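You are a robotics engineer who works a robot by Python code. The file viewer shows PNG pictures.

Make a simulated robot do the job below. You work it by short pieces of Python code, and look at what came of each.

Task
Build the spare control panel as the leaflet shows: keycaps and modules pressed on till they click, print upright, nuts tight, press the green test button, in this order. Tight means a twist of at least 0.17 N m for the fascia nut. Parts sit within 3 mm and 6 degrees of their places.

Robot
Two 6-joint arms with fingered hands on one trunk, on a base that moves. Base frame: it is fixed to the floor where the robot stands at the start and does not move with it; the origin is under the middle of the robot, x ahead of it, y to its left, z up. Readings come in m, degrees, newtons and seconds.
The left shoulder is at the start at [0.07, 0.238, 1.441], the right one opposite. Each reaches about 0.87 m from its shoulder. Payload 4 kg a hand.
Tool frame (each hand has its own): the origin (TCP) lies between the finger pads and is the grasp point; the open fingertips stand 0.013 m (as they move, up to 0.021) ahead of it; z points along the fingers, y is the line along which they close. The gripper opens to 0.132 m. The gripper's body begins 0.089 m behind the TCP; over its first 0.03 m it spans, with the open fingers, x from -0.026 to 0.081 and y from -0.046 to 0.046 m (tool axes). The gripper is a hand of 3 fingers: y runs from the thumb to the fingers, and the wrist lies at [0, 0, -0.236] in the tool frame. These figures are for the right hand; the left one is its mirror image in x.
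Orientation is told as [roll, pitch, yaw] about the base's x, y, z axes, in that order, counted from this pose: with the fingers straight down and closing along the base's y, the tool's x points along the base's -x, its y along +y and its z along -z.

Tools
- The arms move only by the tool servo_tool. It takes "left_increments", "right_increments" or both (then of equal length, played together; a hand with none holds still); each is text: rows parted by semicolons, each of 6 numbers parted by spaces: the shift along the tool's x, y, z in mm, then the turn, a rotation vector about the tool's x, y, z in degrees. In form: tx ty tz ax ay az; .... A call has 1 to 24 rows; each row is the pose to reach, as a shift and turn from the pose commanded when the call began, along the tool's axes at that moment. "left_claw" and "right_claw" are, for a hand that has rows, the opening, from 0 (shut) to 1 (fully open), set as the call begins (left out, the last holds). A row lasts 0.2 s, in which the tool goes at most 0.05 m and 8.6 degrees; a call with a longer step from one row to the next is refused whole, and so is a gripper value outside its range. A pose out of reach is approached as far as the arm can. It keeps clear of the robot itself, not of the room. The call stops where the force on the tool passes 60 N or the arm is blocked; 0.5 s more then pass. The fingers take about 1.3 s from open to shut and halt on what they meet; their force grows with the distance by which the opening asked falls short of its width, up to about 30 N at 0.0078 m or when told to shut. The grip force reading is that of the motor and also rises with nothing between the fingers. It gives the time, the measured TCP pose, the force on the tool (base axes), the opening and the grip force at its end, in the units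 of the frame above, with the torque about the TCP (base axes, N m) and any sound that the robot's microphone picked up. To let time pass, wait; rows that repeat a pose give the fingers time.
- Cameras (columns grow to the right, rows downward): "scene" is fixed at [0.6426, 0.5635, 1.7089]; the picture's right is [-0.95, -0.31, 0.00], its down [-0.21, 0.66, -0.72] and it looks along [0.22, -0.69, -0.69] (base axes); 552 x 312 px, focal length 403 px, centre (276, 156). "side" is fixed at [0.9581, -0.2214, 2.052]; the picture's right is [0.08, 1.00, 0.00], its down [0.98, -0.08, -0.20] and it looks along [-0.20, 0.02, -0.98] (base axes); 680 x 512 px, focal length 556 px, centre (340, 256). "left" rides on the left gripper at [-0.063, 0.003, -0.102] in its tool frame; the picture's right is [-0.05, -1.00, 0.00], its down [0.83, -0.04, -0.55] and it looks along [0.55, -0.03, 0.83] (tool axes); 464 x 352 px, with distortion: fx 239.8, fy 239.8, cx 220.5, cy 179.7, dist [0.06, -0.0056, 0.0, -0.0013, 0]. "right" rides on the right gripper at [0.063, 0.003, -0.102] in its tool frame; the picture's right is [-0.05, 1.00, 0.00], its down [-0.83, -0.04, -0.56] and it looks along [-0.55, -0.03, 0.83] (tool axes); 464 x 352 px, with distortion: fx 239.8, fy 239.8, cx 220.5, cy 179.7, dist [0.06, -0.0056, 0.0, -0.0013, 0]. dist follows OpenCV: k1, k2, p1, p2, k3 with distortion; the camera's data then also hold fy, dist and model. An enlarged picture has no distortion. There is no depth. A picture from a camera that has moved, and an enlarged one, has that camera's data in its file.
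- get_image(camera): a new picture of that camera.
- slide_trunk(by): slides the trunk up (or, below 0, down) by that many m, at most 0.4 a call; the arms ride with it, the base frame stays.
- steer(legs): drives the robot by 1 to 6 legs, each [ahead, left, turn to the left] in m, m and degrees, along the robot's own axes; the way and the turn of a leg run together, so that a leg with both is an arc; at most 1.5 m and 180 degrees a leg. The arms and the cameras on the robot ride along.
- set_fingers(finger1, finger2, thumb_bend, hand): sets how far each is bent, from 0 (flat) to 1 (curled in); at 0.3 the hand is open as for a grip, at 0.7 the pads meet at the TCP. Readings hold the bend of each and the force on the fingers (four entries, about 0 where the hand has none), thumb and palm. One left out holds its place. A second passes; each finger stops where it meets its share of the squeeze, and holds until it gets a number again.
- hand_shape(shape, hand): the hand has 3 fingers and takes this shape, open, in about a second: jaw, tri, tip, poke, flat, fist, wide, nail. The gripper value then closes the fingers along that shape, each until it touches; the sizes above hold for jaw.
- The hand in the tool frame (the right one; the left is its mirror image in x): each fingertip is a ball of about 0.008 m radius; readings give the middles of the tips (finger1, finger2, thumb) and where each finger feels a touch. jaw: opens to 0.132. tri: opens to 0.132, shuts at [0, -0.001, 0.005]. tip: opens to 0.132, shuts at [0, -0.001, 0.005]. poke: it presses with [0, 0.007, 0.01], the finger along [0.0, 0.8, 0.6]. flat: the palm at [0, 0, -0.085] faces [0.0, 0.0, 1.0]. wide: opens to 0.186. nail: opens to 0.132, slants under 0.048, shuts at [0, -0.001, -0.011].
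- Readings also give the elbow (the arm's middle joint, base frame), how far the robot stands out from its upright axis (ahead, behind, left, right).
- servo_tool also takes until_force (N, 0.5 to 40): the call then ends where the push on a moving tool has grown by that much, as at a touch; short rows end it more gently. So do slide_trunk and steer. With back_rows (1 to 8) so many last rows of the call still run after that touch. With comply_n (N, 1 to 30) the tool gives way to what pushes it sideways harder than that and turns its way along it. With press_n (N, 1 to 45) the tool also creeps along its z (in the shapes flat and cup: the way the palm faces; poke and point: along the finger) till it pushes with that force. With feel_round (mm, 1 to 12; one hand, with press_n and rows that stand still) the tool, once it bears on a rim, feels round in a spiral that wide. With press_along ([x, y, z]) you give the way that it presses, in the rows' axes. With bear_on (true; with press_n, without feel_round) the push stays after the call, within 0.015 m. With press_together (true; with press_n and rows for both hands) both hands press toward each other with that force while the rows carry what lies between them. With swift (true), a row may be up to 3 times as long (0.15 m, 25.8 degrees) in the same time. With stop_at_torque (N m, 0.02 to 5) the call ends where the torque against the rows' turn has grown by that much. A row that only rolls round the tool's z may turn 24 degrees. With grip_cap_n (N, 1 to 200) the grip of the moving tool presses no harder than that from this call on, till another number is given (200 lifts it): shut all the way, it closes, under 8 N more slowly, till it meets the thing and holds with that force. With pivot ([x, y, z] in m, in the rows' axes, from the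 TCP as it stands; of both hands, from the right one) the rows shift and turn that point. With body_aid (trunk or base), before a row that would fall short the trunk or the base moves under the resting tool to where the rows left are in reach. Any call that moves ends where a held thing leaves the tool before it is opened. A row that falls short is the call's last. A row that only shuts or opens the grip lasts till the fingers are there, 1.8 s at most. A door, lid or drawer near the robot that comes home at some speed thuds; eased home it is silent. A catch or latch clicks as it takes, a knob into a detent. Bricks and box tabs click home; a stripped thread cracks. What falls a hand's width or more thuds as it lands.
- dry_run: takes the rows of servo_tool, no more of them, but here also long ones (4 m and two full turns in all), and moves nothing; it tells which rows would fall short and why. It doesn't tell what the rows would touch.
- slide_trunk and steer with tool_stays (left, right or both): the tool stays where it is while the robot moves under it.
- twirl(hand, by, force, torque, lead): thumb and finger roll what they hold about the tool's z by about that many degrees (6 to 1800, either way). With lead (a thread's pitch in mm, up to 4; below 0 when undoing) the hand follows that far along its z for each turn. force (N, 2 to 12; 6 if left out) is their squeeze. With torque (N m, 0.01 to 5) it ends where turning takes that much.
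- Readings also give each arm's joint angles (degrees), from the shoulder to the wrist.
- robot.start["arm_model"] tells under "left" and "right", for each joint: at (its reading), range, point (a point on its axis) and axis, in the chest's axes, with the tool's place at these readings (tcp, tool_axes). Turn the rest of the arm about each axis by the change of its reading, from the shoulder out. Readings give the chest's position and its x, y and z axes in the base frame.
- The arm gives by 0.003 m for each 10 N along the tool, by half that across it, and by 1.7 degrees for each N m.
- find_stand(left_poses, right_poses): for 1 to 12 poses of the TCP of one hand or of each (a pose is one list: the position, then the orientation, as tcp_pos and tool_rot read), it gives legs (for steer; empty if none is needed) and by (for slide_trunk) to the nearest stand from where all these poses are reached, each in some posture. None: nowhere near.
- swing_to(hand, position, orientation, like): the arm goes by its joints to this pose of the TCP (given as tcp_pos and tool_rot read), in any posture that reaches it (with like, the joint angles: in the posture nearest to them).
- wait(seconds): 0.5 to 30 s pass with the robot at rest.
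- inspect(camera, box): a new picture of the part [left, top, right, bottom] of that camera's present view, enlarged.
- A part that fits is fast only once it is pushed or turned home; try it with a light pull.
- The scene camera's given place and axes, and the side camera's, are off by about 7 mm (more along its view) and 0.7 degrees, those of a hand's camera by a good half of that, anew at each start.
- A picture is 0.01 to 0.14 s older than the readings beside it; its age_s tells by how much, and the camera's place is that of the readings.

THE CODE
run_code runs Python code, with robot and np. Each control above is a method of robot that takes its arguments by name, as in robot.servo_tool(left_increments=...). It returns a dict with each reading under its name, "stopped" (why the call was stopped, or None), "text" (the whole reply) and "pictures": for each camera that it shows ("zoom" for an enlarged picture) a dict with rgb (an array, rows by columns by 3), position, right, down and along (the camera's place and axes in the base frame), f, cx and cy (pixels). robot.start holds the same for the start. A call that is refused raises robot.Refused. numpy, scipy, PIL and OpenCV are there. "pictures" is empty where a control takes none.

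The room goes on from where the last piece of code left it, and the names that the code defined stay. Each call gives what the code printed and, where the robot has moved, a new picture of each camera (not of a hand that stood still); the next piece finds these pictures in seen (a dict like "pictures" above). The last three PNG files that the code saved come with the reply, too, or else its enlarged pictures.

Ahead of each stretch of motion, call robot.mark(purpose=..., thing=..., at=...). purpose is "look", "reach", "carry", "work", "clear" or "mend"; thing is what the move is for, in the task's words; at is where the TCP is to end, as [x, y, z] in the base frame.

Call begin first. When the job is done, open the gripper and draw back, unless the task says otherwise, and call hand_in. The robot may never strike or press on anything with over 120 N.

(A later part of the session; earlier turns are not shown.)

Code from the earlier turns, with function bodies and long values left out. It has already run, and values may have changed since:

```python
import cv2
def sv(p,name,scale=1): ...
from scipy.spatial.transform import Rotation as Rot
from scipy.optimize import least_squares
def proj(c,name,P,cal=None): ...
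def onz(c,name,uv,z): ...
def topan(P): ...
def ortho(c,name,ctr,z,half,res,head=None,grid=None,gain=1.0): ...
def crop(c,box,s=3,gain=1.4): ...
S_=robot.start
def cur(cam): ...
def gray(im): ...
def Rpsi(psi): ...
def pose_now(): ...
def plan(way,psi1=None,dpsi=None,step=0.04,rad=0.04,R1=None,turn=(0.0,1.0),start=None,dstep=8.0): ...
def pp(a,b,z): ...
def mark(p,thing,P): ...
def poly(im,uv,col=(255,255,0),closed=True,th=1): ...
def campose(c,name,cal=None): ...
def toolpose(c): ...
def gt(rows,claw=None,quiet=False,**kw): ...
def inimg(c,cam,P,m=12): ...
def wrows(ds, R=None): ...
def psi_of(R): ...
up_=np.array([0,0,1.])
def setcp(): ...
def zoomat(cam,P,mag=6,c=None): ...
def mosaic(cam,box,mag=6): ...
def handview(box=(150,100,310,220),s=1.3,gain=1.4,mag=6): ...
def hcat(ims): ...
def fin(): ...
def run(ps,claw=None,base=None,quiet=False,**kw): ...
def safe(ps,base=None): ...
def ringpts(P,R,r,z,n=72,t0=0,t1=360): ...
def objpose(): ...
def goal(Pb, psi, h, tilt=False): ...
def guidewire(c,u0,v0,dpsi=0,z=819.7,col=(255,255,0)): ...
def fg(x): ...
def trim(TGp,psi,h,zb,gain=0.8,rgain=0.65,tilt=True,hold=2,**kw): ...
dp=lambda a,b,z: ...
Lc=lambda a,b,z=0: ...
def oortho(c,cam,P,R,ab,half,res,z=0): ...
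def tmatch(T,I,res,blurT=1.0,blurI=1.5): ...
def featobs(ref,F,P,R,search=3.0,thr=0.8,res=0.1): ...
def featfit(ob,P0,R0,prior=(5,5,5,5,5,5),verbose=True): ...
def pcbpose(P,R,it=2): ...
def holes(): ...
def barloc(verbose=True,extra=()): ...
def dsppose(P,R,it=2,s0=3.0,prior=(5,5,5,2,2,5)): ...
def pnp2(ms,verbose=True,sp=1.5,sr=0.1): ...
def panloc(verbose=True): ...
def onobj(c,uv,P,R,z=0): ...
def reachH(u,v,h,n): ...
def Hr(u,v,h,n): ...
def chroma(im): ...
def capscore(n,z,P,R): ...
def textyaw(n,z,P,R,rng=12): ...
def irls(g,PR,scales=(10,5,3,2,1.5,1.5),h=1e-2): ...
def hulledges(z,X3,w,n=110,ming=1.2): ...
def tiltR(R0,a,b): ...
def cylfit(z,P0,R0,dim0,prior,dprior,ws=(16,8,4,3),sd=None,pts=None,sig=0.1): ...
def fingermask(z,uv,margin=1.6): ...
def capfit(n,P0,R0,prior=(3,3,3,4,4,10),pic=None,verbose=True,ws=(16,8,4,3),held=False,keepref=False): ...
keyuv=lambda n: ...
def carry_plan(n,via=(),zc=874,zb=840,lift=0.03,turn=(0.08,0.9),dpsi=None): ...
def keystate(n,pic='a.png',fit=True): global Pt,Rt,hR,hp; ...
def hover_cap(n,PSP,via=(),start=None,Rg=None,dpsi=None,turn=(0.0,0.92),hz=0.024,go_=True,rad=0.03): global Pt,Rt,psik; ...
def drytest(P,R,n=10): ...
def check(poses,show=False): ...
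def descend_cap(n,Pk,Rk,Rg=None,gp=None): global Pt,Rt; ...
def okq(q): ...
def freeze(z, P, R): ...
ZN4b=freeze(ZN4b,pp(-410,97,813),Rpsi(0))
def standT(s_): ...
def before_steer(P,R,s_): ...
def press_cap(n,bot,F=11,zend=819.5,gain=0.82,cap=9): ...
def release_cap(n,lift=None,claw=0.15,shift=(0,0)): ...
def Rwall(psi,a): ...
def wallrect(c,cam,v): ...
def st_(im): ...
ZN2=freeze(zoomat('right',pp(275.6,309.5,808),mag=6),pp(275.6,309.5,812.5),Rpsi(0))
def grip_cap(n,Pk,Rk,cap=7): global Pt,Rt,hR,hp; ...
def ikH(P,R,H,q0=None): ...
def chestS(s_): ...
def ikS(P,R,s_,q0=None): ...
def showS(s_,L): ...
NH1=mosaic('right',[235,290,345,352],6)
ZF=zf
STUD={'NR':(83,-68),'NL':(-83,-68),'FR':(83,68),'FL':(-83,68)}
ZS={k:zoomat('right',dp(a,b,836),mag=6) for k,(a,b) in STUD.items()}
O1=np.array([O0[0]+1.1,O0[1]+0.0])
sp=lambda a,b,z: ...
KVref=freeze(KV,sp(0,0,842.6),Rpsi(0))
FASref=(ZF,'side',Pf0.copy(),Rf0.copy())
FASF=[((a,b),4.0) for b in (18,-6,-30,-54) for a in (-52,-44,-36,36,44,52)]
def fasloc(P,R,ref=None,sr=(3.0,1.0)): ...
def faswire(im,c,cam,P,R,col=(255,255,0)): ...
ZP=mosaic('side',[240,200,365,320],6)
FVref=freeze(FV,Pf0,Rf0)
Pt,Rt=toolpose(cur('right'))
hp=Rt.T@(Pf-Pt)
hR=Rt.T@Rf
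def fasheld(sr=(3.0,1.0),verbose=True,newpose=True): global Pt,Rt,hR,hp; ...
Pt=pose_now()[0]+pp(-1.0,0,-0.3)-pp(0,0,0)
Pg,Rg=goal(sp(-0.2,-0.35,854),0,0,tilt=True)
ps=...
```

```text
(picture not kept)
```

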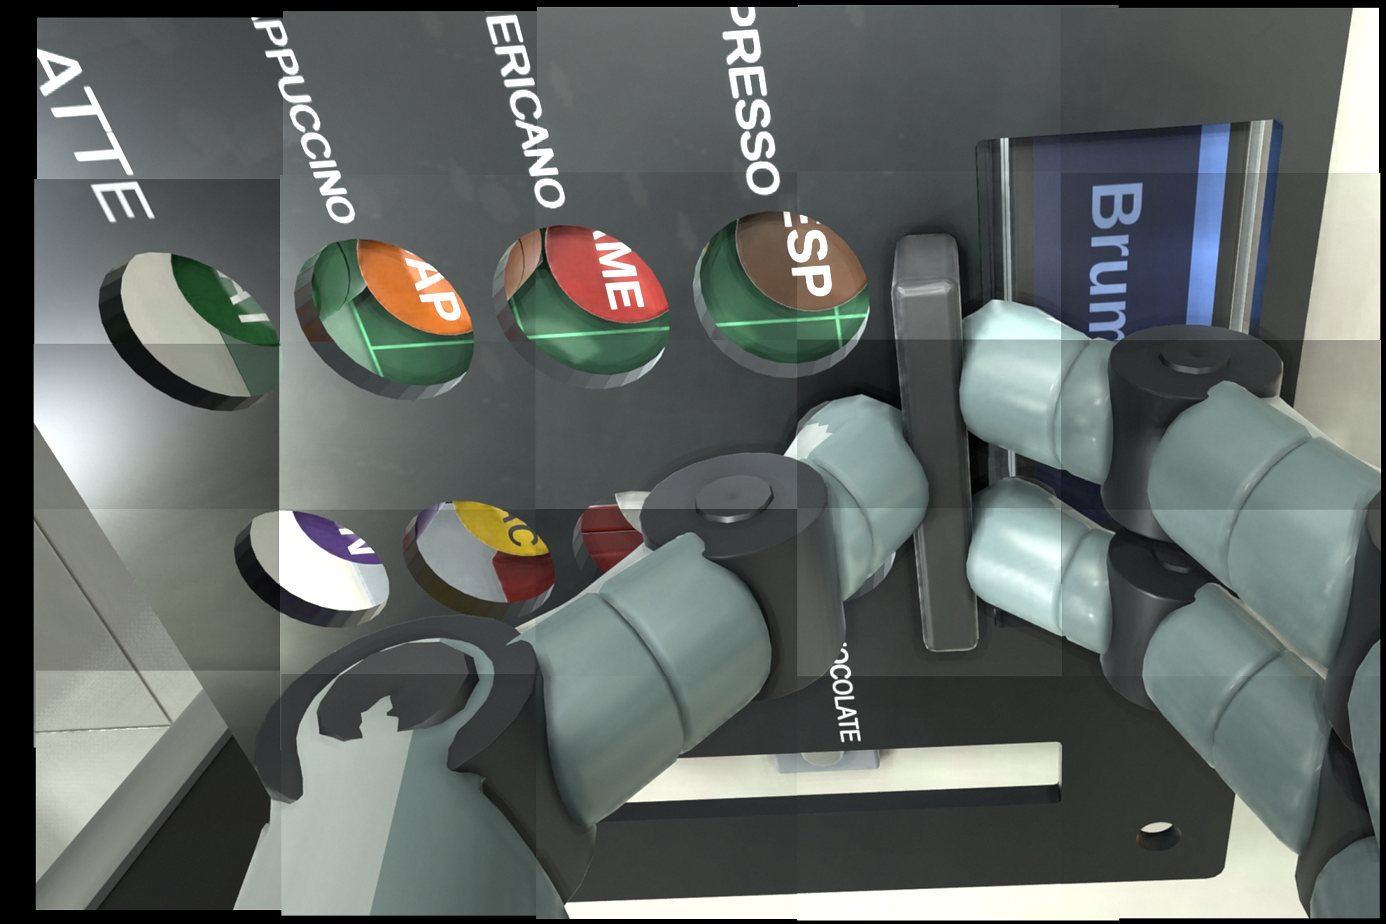

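```python
def obs3(ref,F,P,R,search,thr=0.8,res=0.1):
    c=cur('right'); ob=[]
    for (a,b,zz),h in F:
        X=P+R@Lc(a,b,zz); z=zoomat('right',X,c=c,mag=5)
        if z is None or not inimg(z,'right',X,m=25): continue
        off,s=tmatch(oortho(ref[0],ref[1],ref[2],ref[3],(a,b),h,res,z=zz),oortho(z,'right',P,R,(a,b),h+search,res,z=zz),res,1.0,2.0 if ref[1]=='side' else 1.0)
        if s>thr: ob.append((z,X,proj(z,'right',P+R@Lc(a+off[0],b+off[1],zz)),0.05,(a,b)))
    return ob
# heights relative to the cap tops (842.6)
PF_KV=[((-16,17.5,0),3.0),((-14,17.5,0),2.6),((-15,-6.5,0),2.8),((-18,57,-5.6),3.5),((-11,56,-5.6),3.5),((-28,68,-5.6),3.0),((-0.4,17.3,-19.6),2.5),((-0.4,-30.7,-19.6),2.5),((21,-30.7,0),2.3)]
PF_SD=PF_KV+[((-15,-30.7,0),3.0),((-14,-54.7,0),2.5)]
ZPref=(ZP,'side',dp(0,0,842.6),Rpsi(0))
def panfix(ref,F,sr=(4,1.5,0.8),verbose=True):
    c=setcp()
    for s in sr:
        ob=obs3(ref,F,sp(0,0,842.6),Rpsi(0),s)
        P,R=pnp2(ob,verbose=verbose and s==sr[-1],sp=2,sr=0.2)
    if verbose: print([(m[4],round(float(np.linalg.norm(proj(m[0],'right',m[1])-m[2])/m[0]['f']*140),2)) for m in ob])
    fin(); return P,R
def fasrep():
    P,R=objpose(); o=topan(P)*1000-np.r_[O1,0]
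    print('fascia centre rel. studs',np.round(o,2),'rot',np.round(Rot.from_matrix(Rpsi(0).T@R).as_rotvec(degrees=True),2),{k:tuple(np.round(topan(P+R@Lc(a,b,-3.5))*1000-np.r_[O1+(a,b),0],1).tolist()) for k,(a,b) in STUD.items()})
Pt,Rt=panfix(ZPref,PF_SD); fasrep()
Pt,Rt=panfix(KVref,PF_KV); fasrep()
```

```text
pnp [-0.61  0.39  0.76] [0.07 0.07 0.01] n 7 med 0.023 out 0 tool [  3.42  32.52 867.26] psi -91.04
[((-16, 17.5), 0.02), ((-14, 17.5), 0.01), ((-15, -6.5), 0.0), ((-18, 57), 0.02), ((-11, 56), 0.02), ((-0.4, 17.3), 0.05), ((-15, -30.7), 0.03)]
fascia centre rel. studs [  2.39  -3.14 852.27] rot [-0.   -0.53 -0.09] {'NR': (2.5, -3.0, 848.1), 'NL': (2.5, -3.2, 848.1), 'FR': (2.3, -3.0, 849.4), 'FL': (2.3, -3.2, 849.4)}
pnp [ 0.45 -0.58  1.2 ] [-0.17 -0.3   0.21] n 6 med 0.062 out 1 tool [  3.31  32.85 866.61] psi -91.41
[((-16, 17.5), 0.08), ((-14, 17.5), 0.08), ((-15, -6.5), 0.04), ((-18, 57), 0.02), ((-11, 56), 0.04), ((-0.4, 17.3), 0.35)]
fascia centre rel. studs [  2.11  -2.87 851.75] rot [ 0.23 -0.32  0.28] {'NR': (1.8, -3.3, 848.2), 'NL': (1.8, -2.4, 847.6), 'FR': (2.5, -3.3, 849.0), 'FL': (2.5, -2.4, 848.3)}
at 344 s; pictures: z.png
```

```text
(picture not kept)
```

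```python
def sidecheck(zt,off=(0,0),pic='a.png'):
    Z=mosaic('side',[240,200,365,320],6); r1=[];r2=[]
    for k,(a,b) in STUD.items():
        r1.append(ortho(ZP,'side',dp(a,b,0),0.8403,0.008,0.0000625,grid=0.002,gain=1.5))
        r2.append(ortho(Z,'side',dp(a+off[0],b+off[1],0),zt/1000,0.008,0.0000625,grid=0.002,gain=2.4))
    sv(np.vstack([np.hstack(r1),np.hstack(r2)]),pic,1.4); return Z
Z=sidecheck(852.3,(2.3,-3.0))
offs=[]
for ab,h in FASF:
    o,s=tmatch(oortho(ZF,'side',FASref[2],FASref[3],ab,h,0.1),oortho(Z,'side',dp(2.3,-3,852.3),Rpsi(0),ab,h+2,0.1),0.1,2.0,2.0)
    if s>0.9: offs.append((ab,np.round(o,2).tolist()))
print(offs)
```

```text
[((-52, -6), [-0.21, -0.11]), ((-44, -6), [-0.21, -0.11]), ((-36, -6), [-0.2, -0.12]), ((-52, -30), [-0.22, -0.13]), ((-44, -30), [-0.19, -0.12]), ((-36, -30), [-0.19, -0.1]), ((-52, -54), [-0.2, -0.11]), ((-44, -54), [-0.18, -0.1]), ((-36, -54), [-0.18, -0.09])]
at 344 s; pictures: a.png
```

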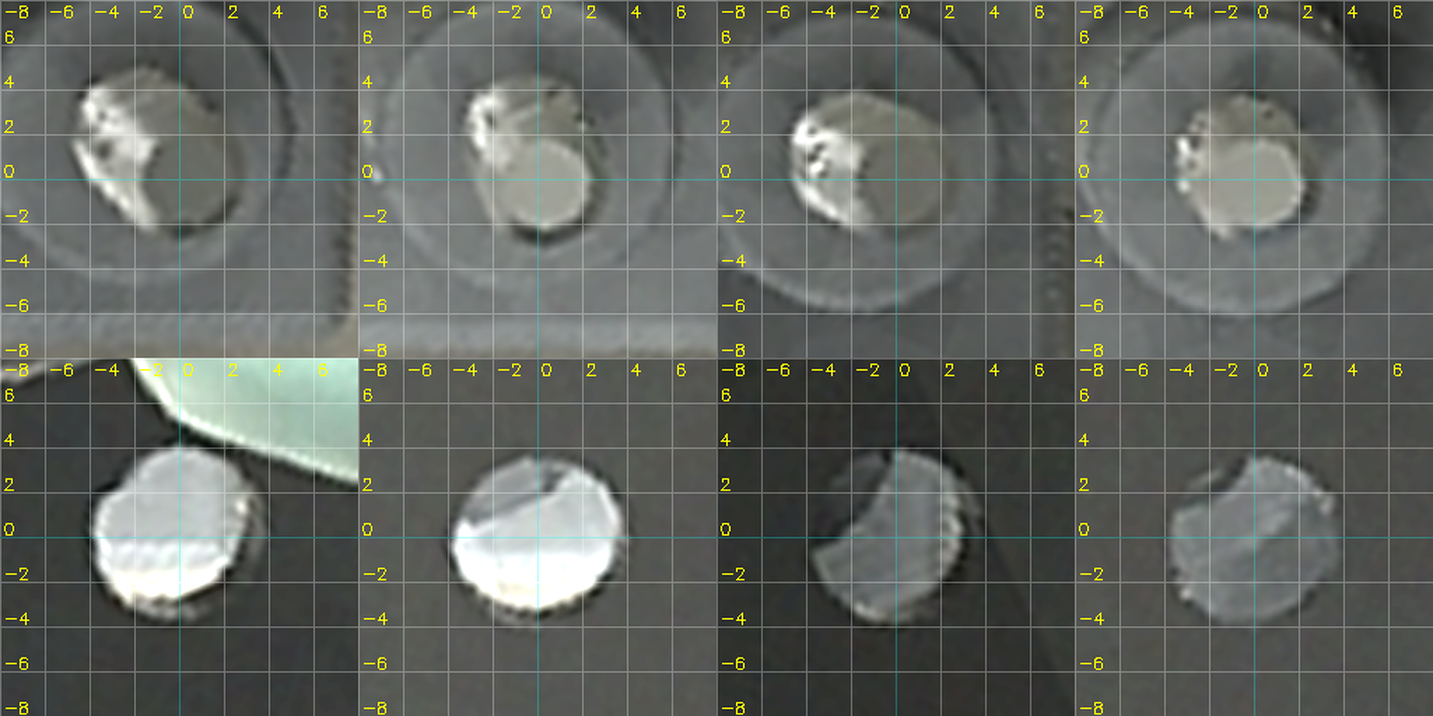

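```python
ZPref=(ZP,'side',dp(0.22,-0.2,842.6),Rpsi(0))
Pt,Rt=panfix(ZPref,PF_SD,verbose=False); fasrep()
TGF=O1+np.array([-0.15,-0.3])
mark('carry','fascia',Pt-up_*0.018)
r=trim(TGF,0,0,848.0,gain=0.85,rgain=0.8,hold=2)
Pf,Rf=fasheld(); Pt,Rt=panfix(ZPref,PF_SD); fasrep()
```

```text
fascia centre rel. studs [  2.17  -2.95 852.27] rot [ 0.   -0.52 -0.08] {'NR': (2.3, -2.8, 848.2), 'NL': (2.3, -3.0, 848.2), 'FR': (2.1, -2.8, 849.4), 'FL': (2.1, -3.0, 849.4)}
t 345.1 stop None | pan [  2.3  36.5 863.3] rpy [-1.1, 0.4] psi -91.1 F [0.6, 0.6, -1.2] T [-0.02, -0.05, 0.0] w 0.0018 gf 22.4 q [3.4, 10.5, 0.0, 82.0, 11.6, -85.3, 74.5] H 1.4677
   extra {'left_mean force': [-0.25, 0.26, -0.28], 'right_mean force': [0.04, -0.06, -1.23], 'right_touch': [[0.0111, 0.002, 0.0059], [-0.0121, 0.0028, 0.0052], [-0.0003, -0.0042, 0.0041]], "right joints allow a turn about the tool's z of": [90.0, -240.0]}
feat [-0.   -0.    0.    0.01 -0.   -0.  ] +- [0.03 0.01 0.05 0.07 0.07 0.02] n 13 med 0.008 out 0
rib top in tool [ 0.3  -0.49  0.66] tilt [ 0.05  0.25 -0.07] centre [  0.75   1.84 847.61]
pnp [-2.29  0.65 -0.68] [0.09 0.03 0.01] n 9 med 0.021 out 0 tool [  0.85  35.7  862.98] psi -91.02
[((-16, 17.5), 0.01), ((-14, 17.5), 0.02), ((-15, -6.5), 0.01), ((-18, 57), 0.05), ((-11, 56), 0.06), ((-28, 68), 0.13), ((21, -30.7), 0.03), ((-15, -30.7), 0.01), ((-14, -54.7), 0.02)]
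fascia centre rel. studs [ -0.19  -0.16 848.46] rot [-0.04  0.22 -0.09] {'NR': (-0.1, -0.0, 845.2), 'NL': (-0.1, -0.3, 845.3), 'FR': (-0.3, -0.0, 844.6), 'FL': (-0.3, -0.3, 844.8)}
at 345 s; pictures: scene, right, side, z.png
```

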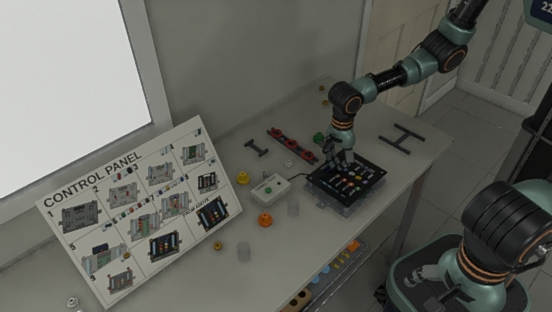

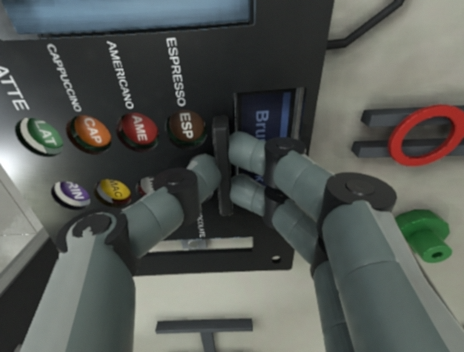

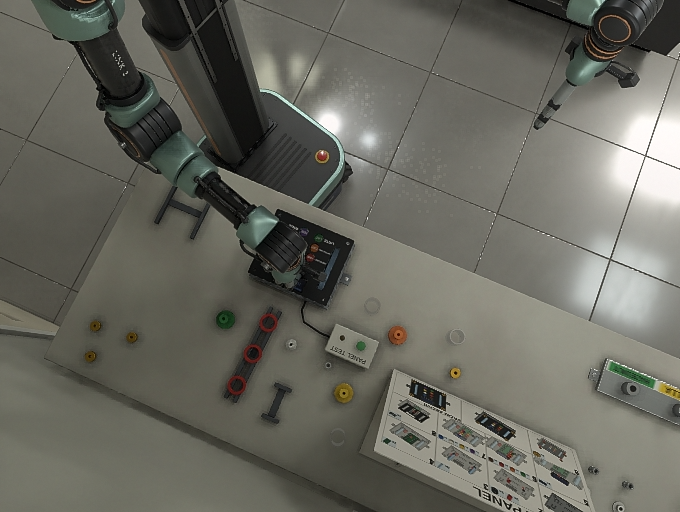

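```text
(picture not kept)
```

```python
mark('carry','fascia',Pt-up_*0.0145)
r=gt(wrows([(0,-0.1,-z) for z in (1.8,3.6,5.4,7.2,9,10.8,12.4,13.8,15,16)],Rt),until_force=3.5)
Pf,Rf=fasheld(); Pt,Rt=panfix(ZPref,PF_SD); fasrep()
print(S_['right_fingertips'],S_['right_finger forces'])
sv(handview((0,60,330,280),0.7,1.5),'a.png')
```

```text
t 347.3 stop None | pan [  1.2  36.4 850.7] rpy [-1.1, 0.4] psi -91.1 F [0.0, 0.3, -0.1] T [-0.02, -0.07, -0.02] w 0.0017 gf 21.7 q [4.1, 10.1, 0.0, 78.9, 11.2, -82.9, 73.9] H 1.4678
   extra {'right_touch': [[0.0113, 0.0018, 0.0057], [-0.0119, 0.0032, 0.005], [-0.0006, -0.0045, 0.0041]], "right joints allow a turn about the tool's z of": [90.0, -240.0]}
feat [-0.    0.   -0.01 -0.01 -0.01  0.  ] +- [0.03 0.01 0.05 0.07 0.07 0.02] n 13 med 0.009 out 0
rib top in tool [ 0.29 -0.57  0.64] tilt [-0.08  0.06 -0.36] centre [  0.87   0.06 835.82]
pnp [-0.16 -0.87 -0.2 ] [ 0.01  0.03 -0.05] n 7 med 0.022 out 0 tool [  0.1   36.09 850.09] psi -91.02
[((-16, 17.5), 0.03), ((-14, 17.5), 0.03), ((-15, -6.5), 0.02), ((-18, 57), 0.02), ((-28, 68), 0.03), ((-15, -30.7), 0.02), ((-14, -54.7), 0.02)]
fascia centre rel. studs [ -0.73   0.2  835.5 ] rot [-0.09  0.06 -0.42] {'NR': (-0.2, 0.8, 831.9), 'NL': (-0.2, -0.4, 832.2), 'FR': (-1.2, 0.8, 831.8), 'FL': (-1.2, -0.4, 832.1)}
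[[0.0118, 0.0075, 0.0058], [-0.0117, 0.0078, 0.0055], [-0.0006, -0.0099, 0.0038]] [12.2, 9.7, 0.1, 0.0, 21.1, 0.1]
at 347 s; pictures: scene, right, side, z.png, a.png
```

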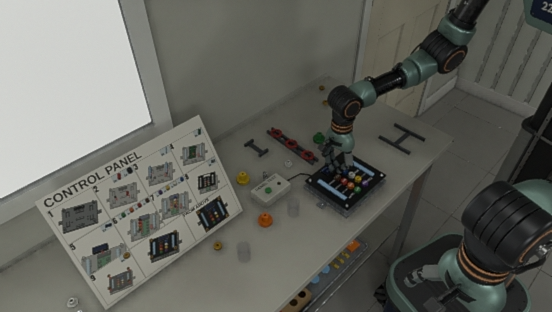

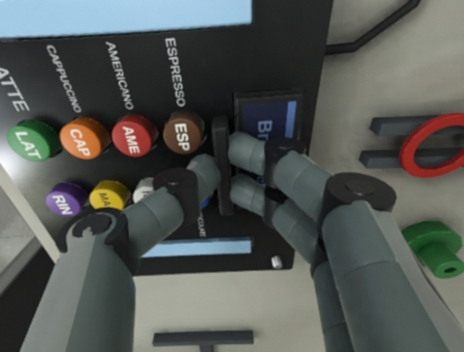

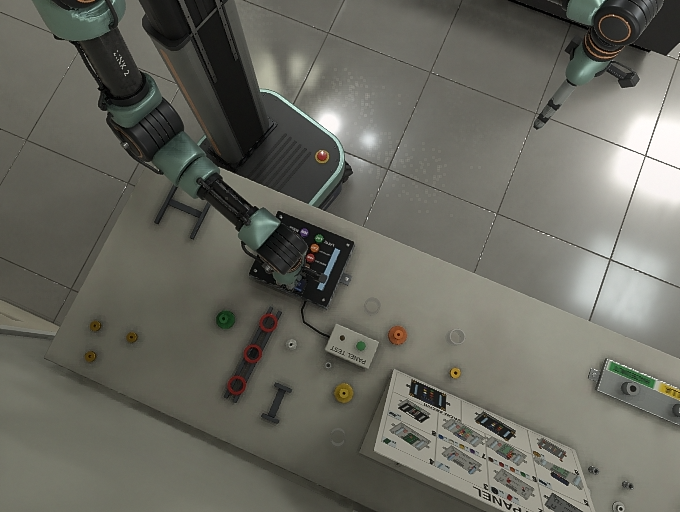

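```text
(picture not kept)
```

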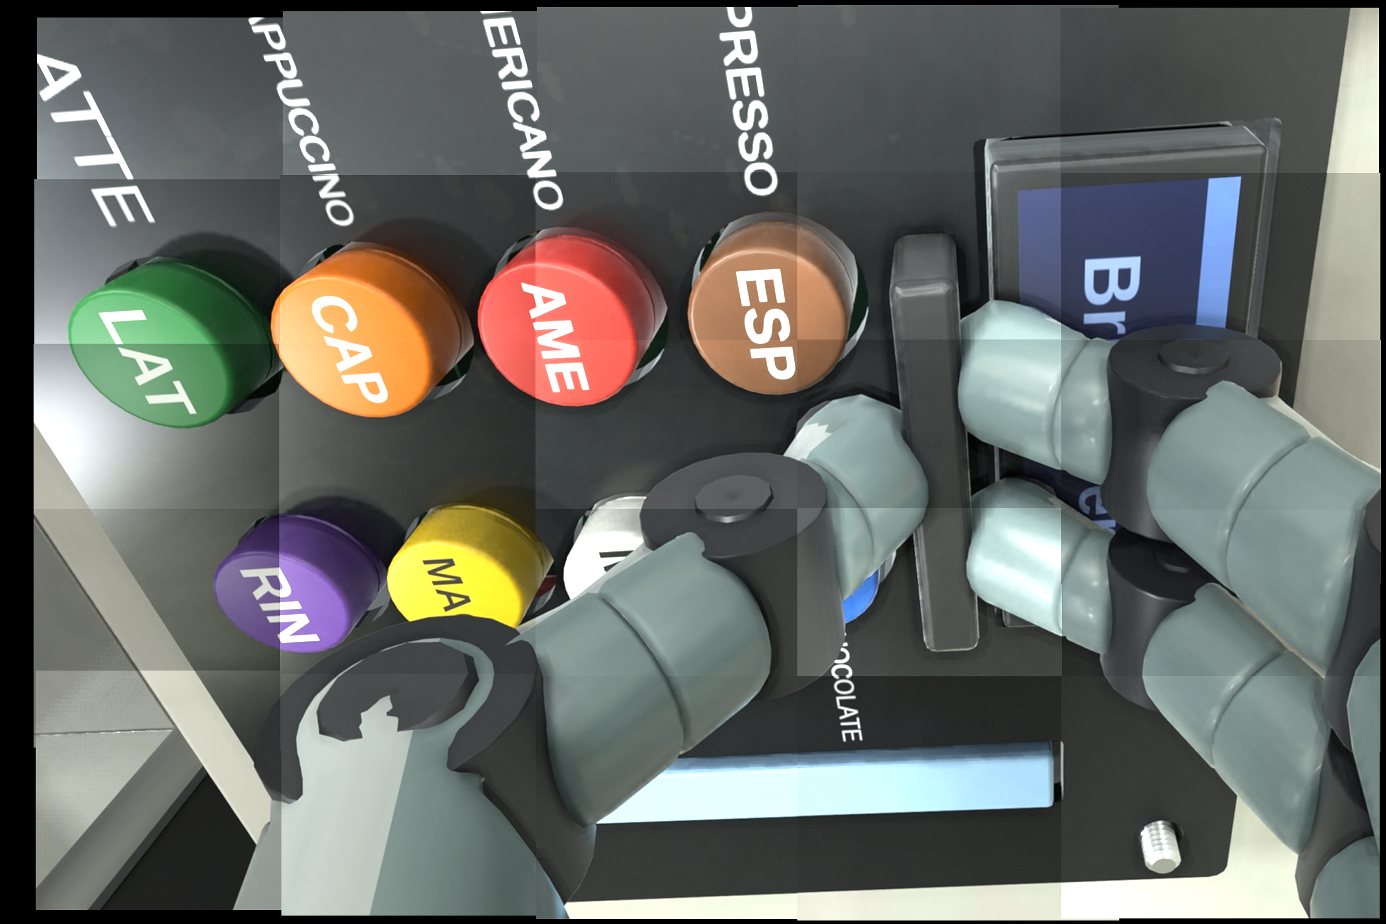

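```python
mark('clear','fascia',Pt+up_*0.03)
r=gt(wrows([(0,0,0),(0,0,0.3),(0,0,6),(0,0,18),(0,0,30)],Rt),claw=0.1,grip_cap_n=12)
Pt,Rt=panfix(ZPref,PF_SD+[((18,-54.7,0),3.0),((18,-30.7,0),3.0),((18,17.3,0),3.0)])
P,R=sp(0,0,835),Rpsi(0)
for s in (3,1):
    ob=featobs(FVref,FASF,P,R,search=s); P,R=featfit(ob,P,R,verbose=s==1)
fin(); FASpos=(P,R)
print('fascia',np.round(topan(P)*1000-np.r_[O1,0],2),np.round(Rot.from_matrix(Rpsi(0).T@R).as_rotvec(degrees=True),2))
FV2=mosaic('right',[0,0,330,300],5); FV2ref=freeze(FV2,P,R)
sv(np.clip(FV2['rgb']*1.5,0,255).astype(np.uint8),'a.png',0.7)
t=robot.start['text']; print(t[:3000])
```

```text
t 349.3 stop None | pan [  2.3  36.1 878.8] rpy [-1.1, 0.4] psi -91.1 F [0.1, 0.0, 0.7] T [0.0, 0.03, -0.01] w 0.0144 gf 0.0 q [3.0, 11.0, 0.0, 85.1, 12.0, -87.9, 75.0] H 1.4677
   extra {"right joints allow a turn about the tool's z of": [90.0, -240.0]}
pnp [-0.84  0.34 -0.23] [ 0.08  0.08 -0.04] n 11 med 0.021 out 0 tool [  0.78  35.5  877.9 ] psi -91.01
[((-16, 17.5), 0.02), ((-14, 17.5), 0.02), ((-15, -6.5), 0.01), ((-18, 57), 0.02), ((-11, 56), 0.02), ((-28, 68), 0.02), ((21, -30.7), 0.03), ((-15, -30.7), 0.01), ((-14, -54.7), 0.02), ((18, -54.7), 0.02), ((18, -30.7), 0.02)]
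feat [-0.    0.    0.01  0.    0.01 -0.  ] +- [0.02 0.01 0.05 0.05 0.05 0.02] n 15 med 0.008 out 0
fascia [ -0.9   -0.74 834.88] [ 0.01 -0.21 -0.05]
t: 0.0
left_tcp_pos: [0.657, 0.2367, 1.0833]
left_tool_rot: [0.2, 0.1, 0.1]
left_ft_force: [-0.4, -0.3, -0.1]
left_wrist_torque: [0.0, 0.02, 0.0]
left_grip_width: 0.1318
left_finger_force: 0.1
left_shape: jaw
left_bend: [0.3, 0.3, 0.3]
left_finger forces: [0.0, 0.0, 0.0, 0.0, 0.0, 0.1]
left_fingertips: [[-0.0114, 0.0749, 0.0047], [0.0125, 0.0747, 0.0046], [0.0001, -0.0748, 0.004]]
left_joint angles: [52.1, 0.0, 0.0, 53.1, 0.0, -105.1, 90.0]
left_elbow: [0.3404, 0.2412, 1.2679]
right_tcp_pos: [0.3445, -0.3875, 1.0809]
right_tool_rot: [0.1, 0.1, 0.1]
right_ft_force: [-0.3, 0.9, -0.1]
right_wrist_torque: [-0.05, -0.02, 0.01]
right_grip_width: 0.132
right_finger_force: 0.1
right_shape: jaw
right_bend: [0.3, 0.3, 0.3]
right_finger forces: [0.1, 0.1, 0.0, 0.0, 0.1, 0.1]
right_fingertips: [[0.0124, 0.0738, 0.0049], [-0.0118, 0.0733, 0.0052], [0.0003, -0.0749, 0.0039]]
right_joint angles: [-23.8, 89.3, 0.0, 128.2, 74.2, -71.9, -49.5]
right_elbow: [0.0924, -0.557, 1.4242]
trunk travel left (down, up): [-0.886, 0.054]
robot x, y, heading: [0.0011, 0.0014, -0.1]
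stands out: [0.744, 0.269, 0.32, 0.627]
chest position: [0.0038, -0.0016, 1.4396]
chest axes: [[1.0, 0.0, -0.0026], [0.0, 1.0, 0.001], [0.0026, -0.001, 1.0]]
at 349 s; pictures: scene, right, side, z.png, a.png
```

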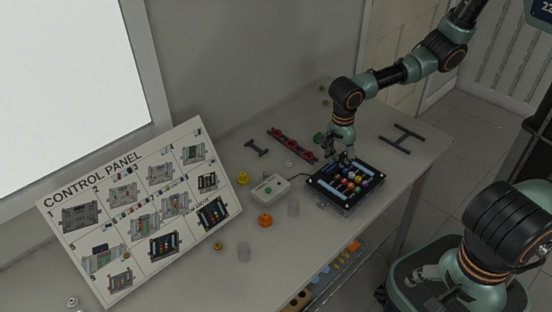

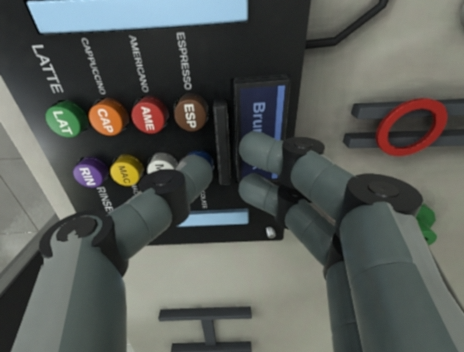

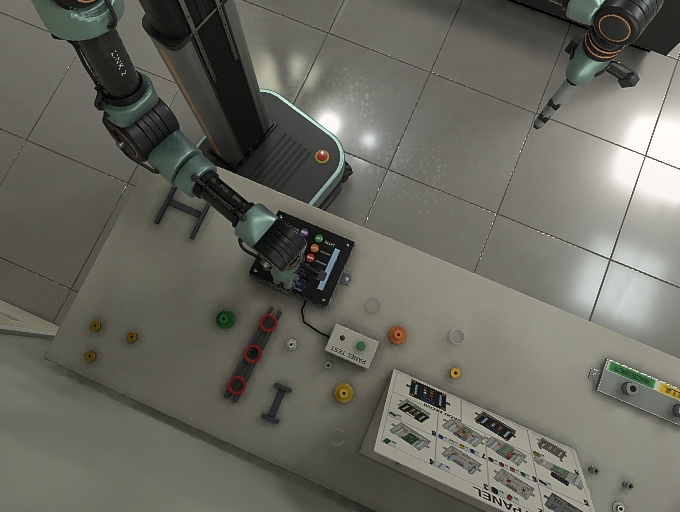

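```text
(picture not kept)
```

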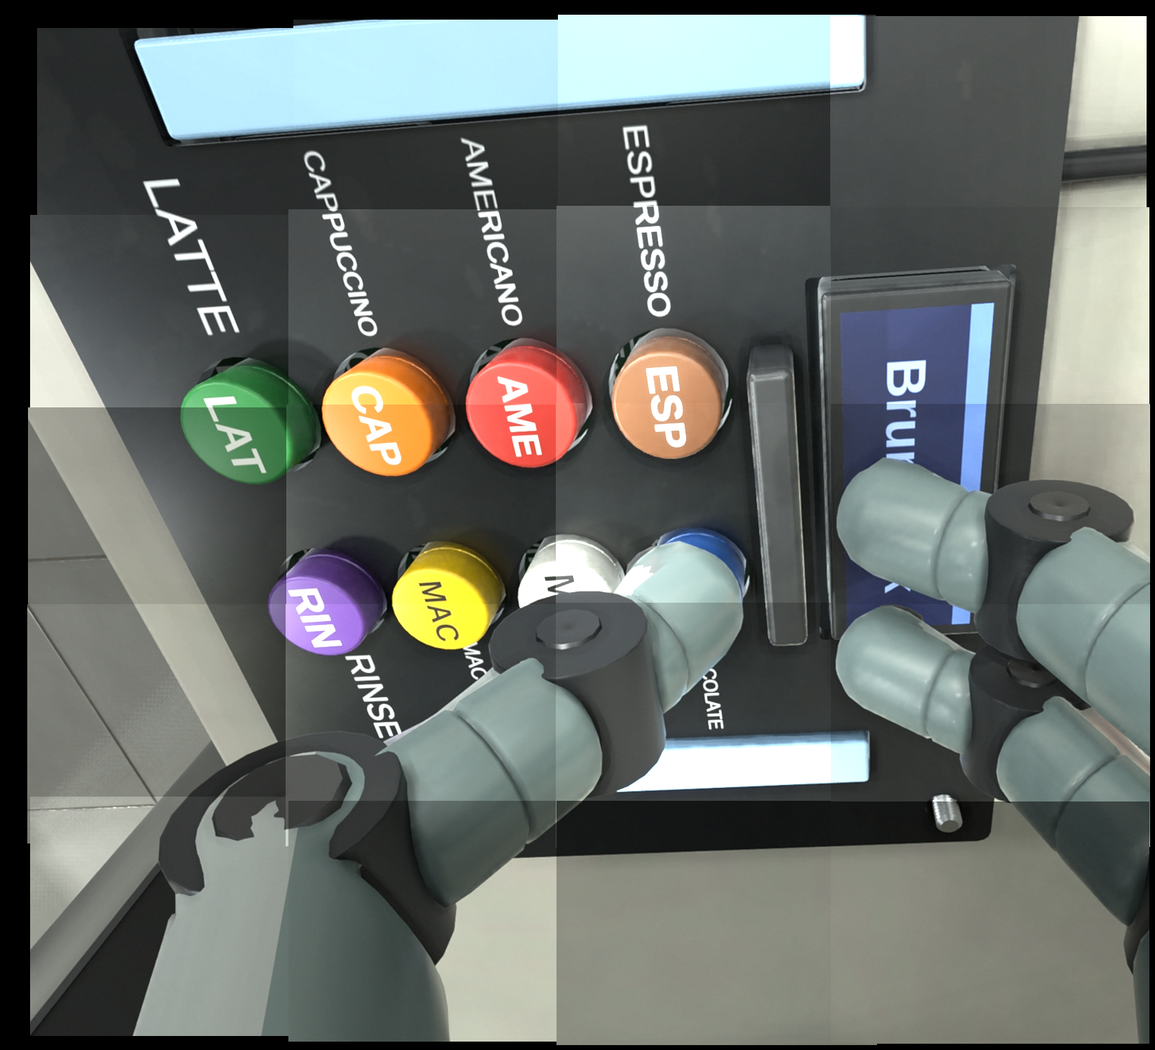

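```python
print(type(ZN4b),type(ZN2))
def getz(Z): return Z[0] if isinstance(Z,tuple) else Z
ims=[]
for Z in (ZN4b,ZN2):
    z=getz(Z); print(z['rgb'].shape, Z[1:] if isinstance(Z,tuple) else '', np.round(topan(campose(z,'right')[0])*1000))
    ims.append(cv2.resize(np.clip(z['rgb']*1.5,0,255).astype(np.uint8),None,fx=1.5,fy=1.5))
sv(hcat(ims) if False else np.hstack([i[:min(j.shape[0] for j in ims)] for i in ims]),'a.png')
# unwrap the stud side: brightness along z for pitch
for k in ('FR','FL','NL'):
    a,b=STUD[k]; z=ZS[k]; cp=campose(z,'right')[0]; d=cp-sp(a,b,836); d[2]=0; d/=np.linalg.norm(d)
    zz=np.arange(831.5,839,0.05); prof=[]
    for t in np.radians(np.arange(-50,51,10)):
        dd=Rot.from_euler('z',t).apply(d); X=np.array([sp(a,b,q)+dd*0.0027 for q in zz]); uv=proj(z,'right',X).astype(np.float32)-.5
        p=cv2.remap(gray(z['rgb']).astype(np.float32),uv[:,0][None],uv[:,1][None],cv2.INTER_CUBIC)[0]; p=p-np.polyval(np.polyfit(zz-835,p,3),zz-835); prof.append(p)
    prof=np.array(prof); pit=np.arange(0.6,2.2,0.02); sc_=[np.abs((prof*np.exp(2j*np.pi*zz/p)*np.hanning(len(zz))).sum(1)).sum() for p in pit]; print(k,'pitch',pit[np.argmax(sc_)])
```

```text
<class 'tuple'> <class 'tuple'>
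(354, 464, 3) ('right', array([0.9779, 0.0347, 5.8126]), array([[-0.8844,  0.4668, -0.0005],
       [ 0.4668,  0.8844, -0.0003],
       [ 0.0003, -0.0004, -1.    ]])) [-471.   21. 5940.]
(354, 464, 3) ('right', array([ 0.8468, -0.6707,  5.8128]), array([[-0.8845,  0.4666, -0.    ],
       [ 0.4666,  0.8845, -0.0003],
       [-0.0001, -0.0003, -1.    ]])) [ 215.  372. 5936.]
FR pitch 1.0000000000000004
FL pitch 1.0000000000000004
NL pitch 1.0000000000000004
at 349 s; pictures: a.png
```

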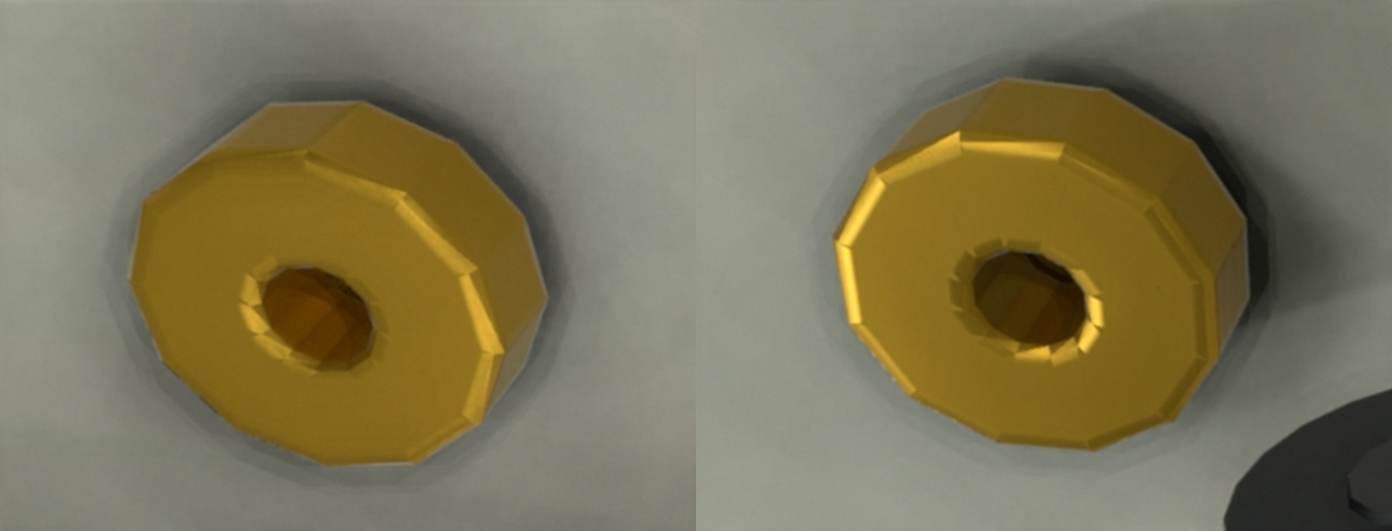

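```python
from scipy.ndimage import map_coordinates
from scipy.spatial import ConvexHull
ND=dict(R=11.2,hd=9.0,rh=7.0,h=12.5,rb=3.15)
def nutverts(P,R,D):
    t=np.radians(np.arange(12)*30.); cs=np.c_[np.cos(t),np.sin(t)]
    V=np.concatenate([np.c_[cs*r,np.full(12,z)] for r,z in [(D['R']-.6,0),(D['R'],.6),(D['R'],D['hd']-.6),(D['R']-.6,D['hd'])]])
    return P+V@R.T/1000
def hullof(uv):
    H=ConvexHull(uv); return uv[H.vertices],H.equations
def yellow(rgb):
    a=cv2.GaussianBlur(rgb.astype(np.float32),(0,0),1.0); return (a[...,0]-a[...,2])/(a.sum(-1)/3+25)
def nutedges(z,Y,P,R,D,w,mask=None):
    pv,eq=hullof(proj(z,'right',nutverts(P,R,D))); out=[]; s=np.arange(-w,w+.01,0.5)
    for i in range(len(pv)):
        a,b=pv[i],pv[(i+1)%len(pv)]; L=np.linalg.norm(b-a)
        if L<8: continue
        nn=np.array([(b-a)[1],-(b-a)[0]])/L
        for f in (np.arange(int(L/7))+.5)/int(L/7):
            q=a+(b-a)*f
            if not(w+2<q[0]<Y.shape[1]-w-2 and w+2<q[1]<Y.shape[0]-w-2): continue
            if mask is not None and mask[int(q[1]),int(q[0])]: continue
            pr=map_coordinates(Y,[q[1]+s*nn[1]-.5,q[0]+s*nn[0]-.5],order=1); g=-(pr[4:]-pr[:-4]); j=g.argmax()
            if 0<j<len(g)-1 and g[j]>0.12 and pr[min(j+10,len(pr)-1)]<0.45:
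                out.append(q+nn*(s[j+2]+0.25*(g[j-1]-g[j+1])/(g[j-1]-2*g[j]+g[j+1])))
    return np.array(out)
def nutfit(views,P,R,prior=(3,3,1,.2,.2,20),free=(),ws=(30,14,7,4,4),pic=None,masks=None,verbose=True,D=None,yaws=(0,)):
    D=dict(D or ND); Ys=[yellow(z['rgb']) for z in views]; best=None
    for yw in yaws:
        P0,R0=P,R@Rot.from_euler('z',yw,degrees=True).as_matrix()
        def mk(x):
            D2=dict(D)
            for i,k in enumerate(free): D2[k]=D[k]+x[6+i]
            return P0+R0@x[:3]/1000,R0@Rot.from_rotvec(x[3:6],degrees=True).as_matrix(),D2
        x=np.zeros(6+len(free)); PR=np.r_[prior,[2.0]*len(free)]
        for w in ws:
            E=[nutedges(z,Y,*mk(x),w,None if masks is None else masks[i]) for i,(z,Y) in enumerate(zip(views,Ys))]
            def f(x):
                Pq,Rq,Dq=mk(x); rs=[]
                for z,e in zip(views,E):
                    if len(e)==0: continue
                    pv,eq=hullof(proj(z,'right',nutverts(Pq,Rq,Dq))); rs.append((e@eq[:,:2].T+eq[:,2]).max(1)/z['f']*np.linalg.norm(Pq-campose(z,'right')[0])*1000/0.07)
                return np.r_[np.concatenate(rs),x/PR]
            so=least_squares(f,x,loss='cauchy',f_scale=max(1.5,w/3),diff_step=None,x_scale=1.0,max_nfev=25); x=so.x
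        rr=so.fun[:-len(x)]; sc_=(np.abs(rr)<1.5).sum()
        if best is None or sc_>best[0]: best=(sc_,mk(x),x,so,E,len(rr))
    sc_,(Pq,Rq,Dq),x,so,E,N=best
    if verbose: print('nut',np.round(x,2),'+-',np.round(np.sqrt(np.diag(np.linalg.inv(so.jac.T@so.jac))),2),'in %d/%d'%(sc_,N),'top',np.round(topan(Pq)*1000,2),{k:round(Dq[k],2) for k in free})
    if pic:
        ims=[]
        for z,e in zip(views,E):
            c_=proj(z,'right',Pq+Rq@np.array([0,0,0.004])); hw=z['f']*0.019/np.linalg.norm(Pq-campose(z,'right')[0]); l,t_=int(max(0,c_[0]-hw)),int(max(0,c_[1]-hw)); sc2=300/hw
            d=crop(z,(l,t_,c_[0]+hw,c_[1]+hw),sc2,1.5); im=d['rgb']; V=proj(d,'right',nutverts(Pq,Rq,Dq)); poly(im,hullof(V)[0],(0,255,255)); poly(im,V[:12],(255,0,255))
            poly(im,proj(d,'right',ringpts(Pq,Rq,Dq['rb'],0.4)),(255,0,255)); poly(im,proj(d,'right',ringpts(Pq,Rq,Dq['rh'],Dq['h'])),(255,0,0))
            for q in e: cv2.circle(im,(int((q[0]-l)*sc2),int((q[1]-t_)*sc2)),2,(255,255,255),-1)
            o=np.zeros((600,600,3),np.uint8); o[:min(600,im.shape[0]),:min(600,im.shape[1])]=im[:600,:600]; ims.append(o)
        sv(np.hstack(ims),pic)
    return Pq,Rq,Dq
a=nutfit([ZN2[0]],ZN2[2],ZN2[3],prior=(3,3,.1,.1,.1,20),free=('R','hd'),pic='a.png',yaws=(0,10,20))
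b=nutfit([ZN4b[0]],ZN4b[2],ZN4b[3],prior=(3,3,.1,.1,.1,20),free=('R','hd'),pic='b.png',yaws=(0,10,20))
c_=nutfit([NH1],pp(361,319,812.8),Rpsi(0),prior=(3,3,.1,.1,.1,20),free=('R','hd'),pic='c.png',yaws=(0,10,20),ws=(20,10,5,4,4))
```

```text
nut [-0.65 -0.25 -0.   -0.04  0.05 -1.47  0.17 -0.2 ] +- [0.06 0.05 0.1  0.1  0.11 0.28 0.02 0.08] in 99/104 top [ 276.4  310.4 5812.8] {'R': np.float64(11.37), 'hd': np.float64(8.8)}
nut [-1.37  0.13 -0.    0.02 -0.03  2.48  0.28  0.27] +- [0.07 0.05 0.1  0.1  0.1  0.32 0.02 0.08] in 87/99 top [-409.     97.85 5812.62] {'R': np.float64(11.48), 'hd': np.float64(9.27)}
nut [ -2.2   -0.6   -0.01  -0.08   0.05 -12.07   0.07   0.03] +- [0.23 0.03 0.1  0.14 0.12 1.1  0.04 0.07] in 34/43 top [361.97 321.07 812.81] {'R': np.float64(11.27), 'hd': np.float64(9.03)}
at 349 s; pictures: a.png, b.png, c.png
```

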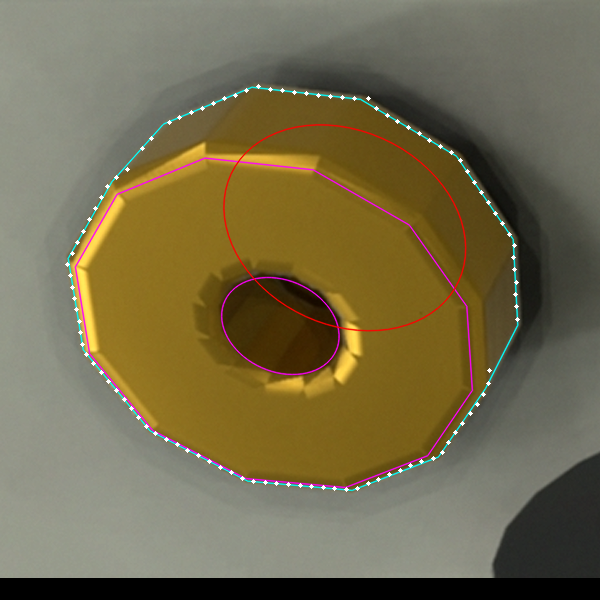

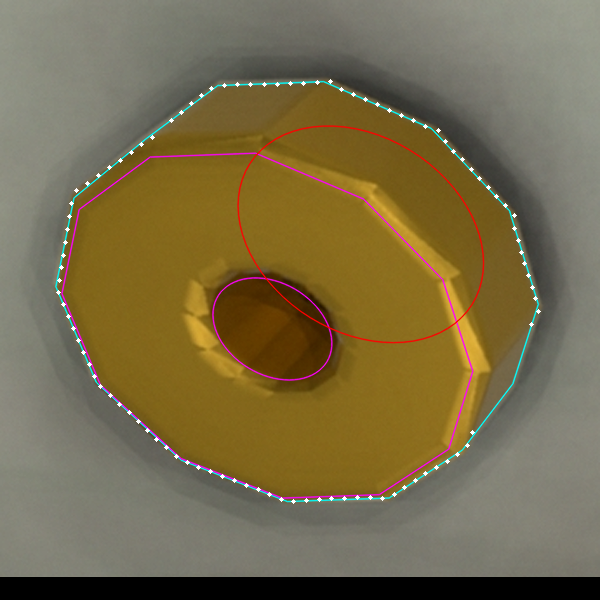

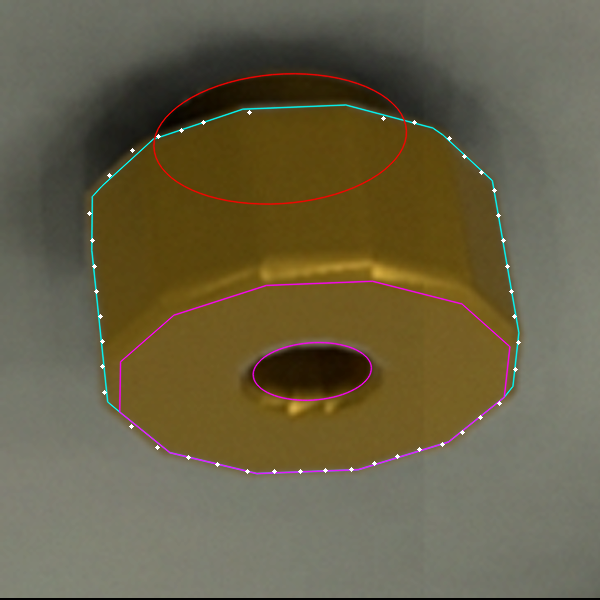

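```python
ND.update(R=11.35,hd=9.0,h=12.1,rb=3.3)
GPn=np.array([0.2,2.5,1.3])/1000
NUT={'n2':pp(276.4,310.4,812.6),'n1':pp(361.7,320.3,812.6),'n3':pp(339,383,812.6),'n4':pp(-409.3,97.6,812.6)}
def nutview(P,mag=6):
    return zoomat('right',P-up_*0.003,mag=mag)
def hover_nut(k,Rg,via=(),hz=0.022,dpsi=None,go_=True,turn=(0.0,0.92),claw=0.23):
    global Pt,Rt
    Hv=NUT[k]-Rg@GPn+up_*hz
    ps=plan(list(via)+[Hv],R1=Rg,dpsi=(psi_of(Rg)-psi_of(Rt)+180)%360-180 if dpsi is None else dpsi,start=(Pt,Rt),turn=turn,rad=0.03); ps+=[ps[-1]]
    print([tuple(int(x) for x in np.round(topan(p[0])*1000)) for p in ps])
    if not safe(ps) or not go_: return False
    mark('reach','fascia nut',Hv); r=run(ps,claw=claw); return not r['stopped']
def seenut(Pn,Rn=None,first=True,pic='a.png',prior=None,masks=None):
    global Pt,Rt
    c=setcp(); Pt,Rt=toolpose(c); z=nutview(Pn); fin()
    Rn=Rpsi(0) if Rn is None else Rn
    if first:
        Y=yellow(z['rgb']); lab_n,lab,st,cen=cv2.connectedComponentsWithStats((Y>0.6).astype(np.uint8)); j=1+st[1:,4].argmax(); Pn=onz(z,'right',cen[j],Pn[2]-0.0045)+up_*0.0045
    P,R,_=nutfit([z],Pn,Rn,prior=prior or (3,3,2,.2,.2,20),pic=pic,yaws=(0,10,20) if first else (0,),masks=masks)
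    print('in tool',np.round(Rt.T@(P-Pt)*1000,2),'tool',np.round(topan(Pt)*1000,1)); return P,R
Rg=Rpsi(20)
if hover_nut('n2',Rg,via=[pp(230,265,860)],dpsi=20-psi_of(Rt)):
    Pn,Rn=seenut(NUT['n2'])
    ZQ=mosaic('side',[240,200,365,320],6)
    sv(ortho(ZQ,'side',dp(0,0,840),0.8349,(0.105,0.09),0.0002,grid=None,gain=1.8),'b.png')
```

```text
[(10, 45, 877), (28, 63, 876), (46, 81, 874), (64, 99, 873), (82, 117, 872), (100, 135, 870), (118, 153, 869), (137, 171, 867), (155, 190, 866), (173, 208, 864), (191, 226, 863), (209, 244, 862), (227, 262, 859), (245, 279, 852), (265, 299, 842), (279, 311, 836), (279, 311, 836)]
rows 17 ik err 0.0002 qmin [-20.  12.   0.  55.  13. -87. -68.] qmax [  3.  51.   0.  87.  65. -55.  71.] qend [-16.  50.   0.  55.  65. -55. -68.]
t 353.3 stop None | pan [280.4 313.5 839. ] rpy [0.0, 0.2] psi 20.0 F [0.3, 0.3, -0.1] T [-0.03, 0.01, 0.0] w 0.0306 gf 0.0 q [-17.4, 51.5, 0.0, 56.4, 66.4, -54.8, -67.3] H 1.4676
   extra {"right joints allow a turn about the tool's z of": [240.0, -100.0]}
nut [ 0.69 -0.28 -0.27 -0.02  0.09 -2.07] +- [0.05 0.03 0.11 0.2  0.22 0.4 ] in 72/87 top [274.84 311.04 812.87] {}
in tool [ 2.84  2.77 24.98] tool [276.4 314.7 837.8]
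at 353 s; pictures: scene, right, side, z.png, a.png, b.png
```

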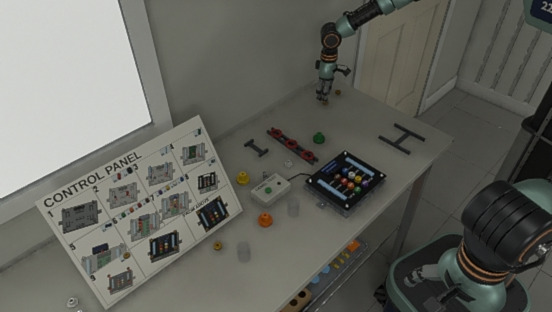

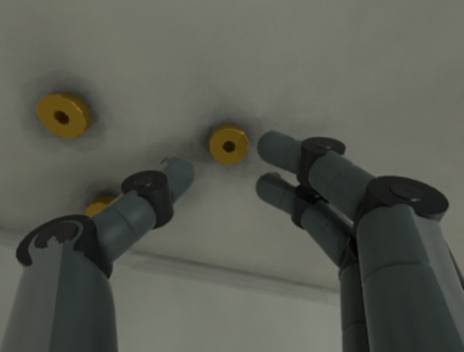

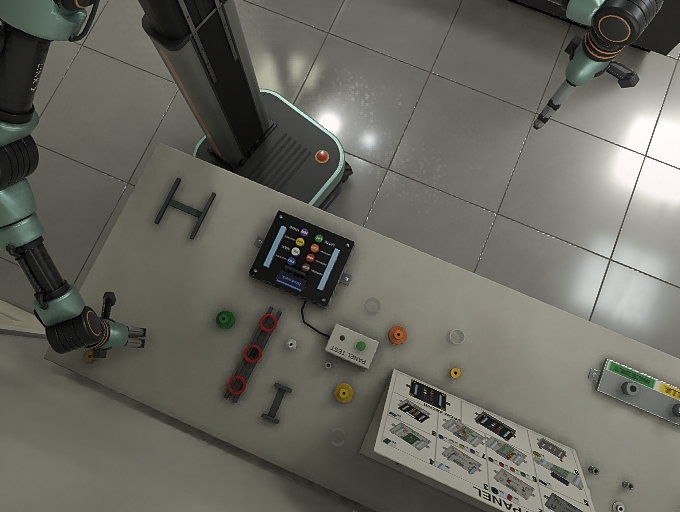

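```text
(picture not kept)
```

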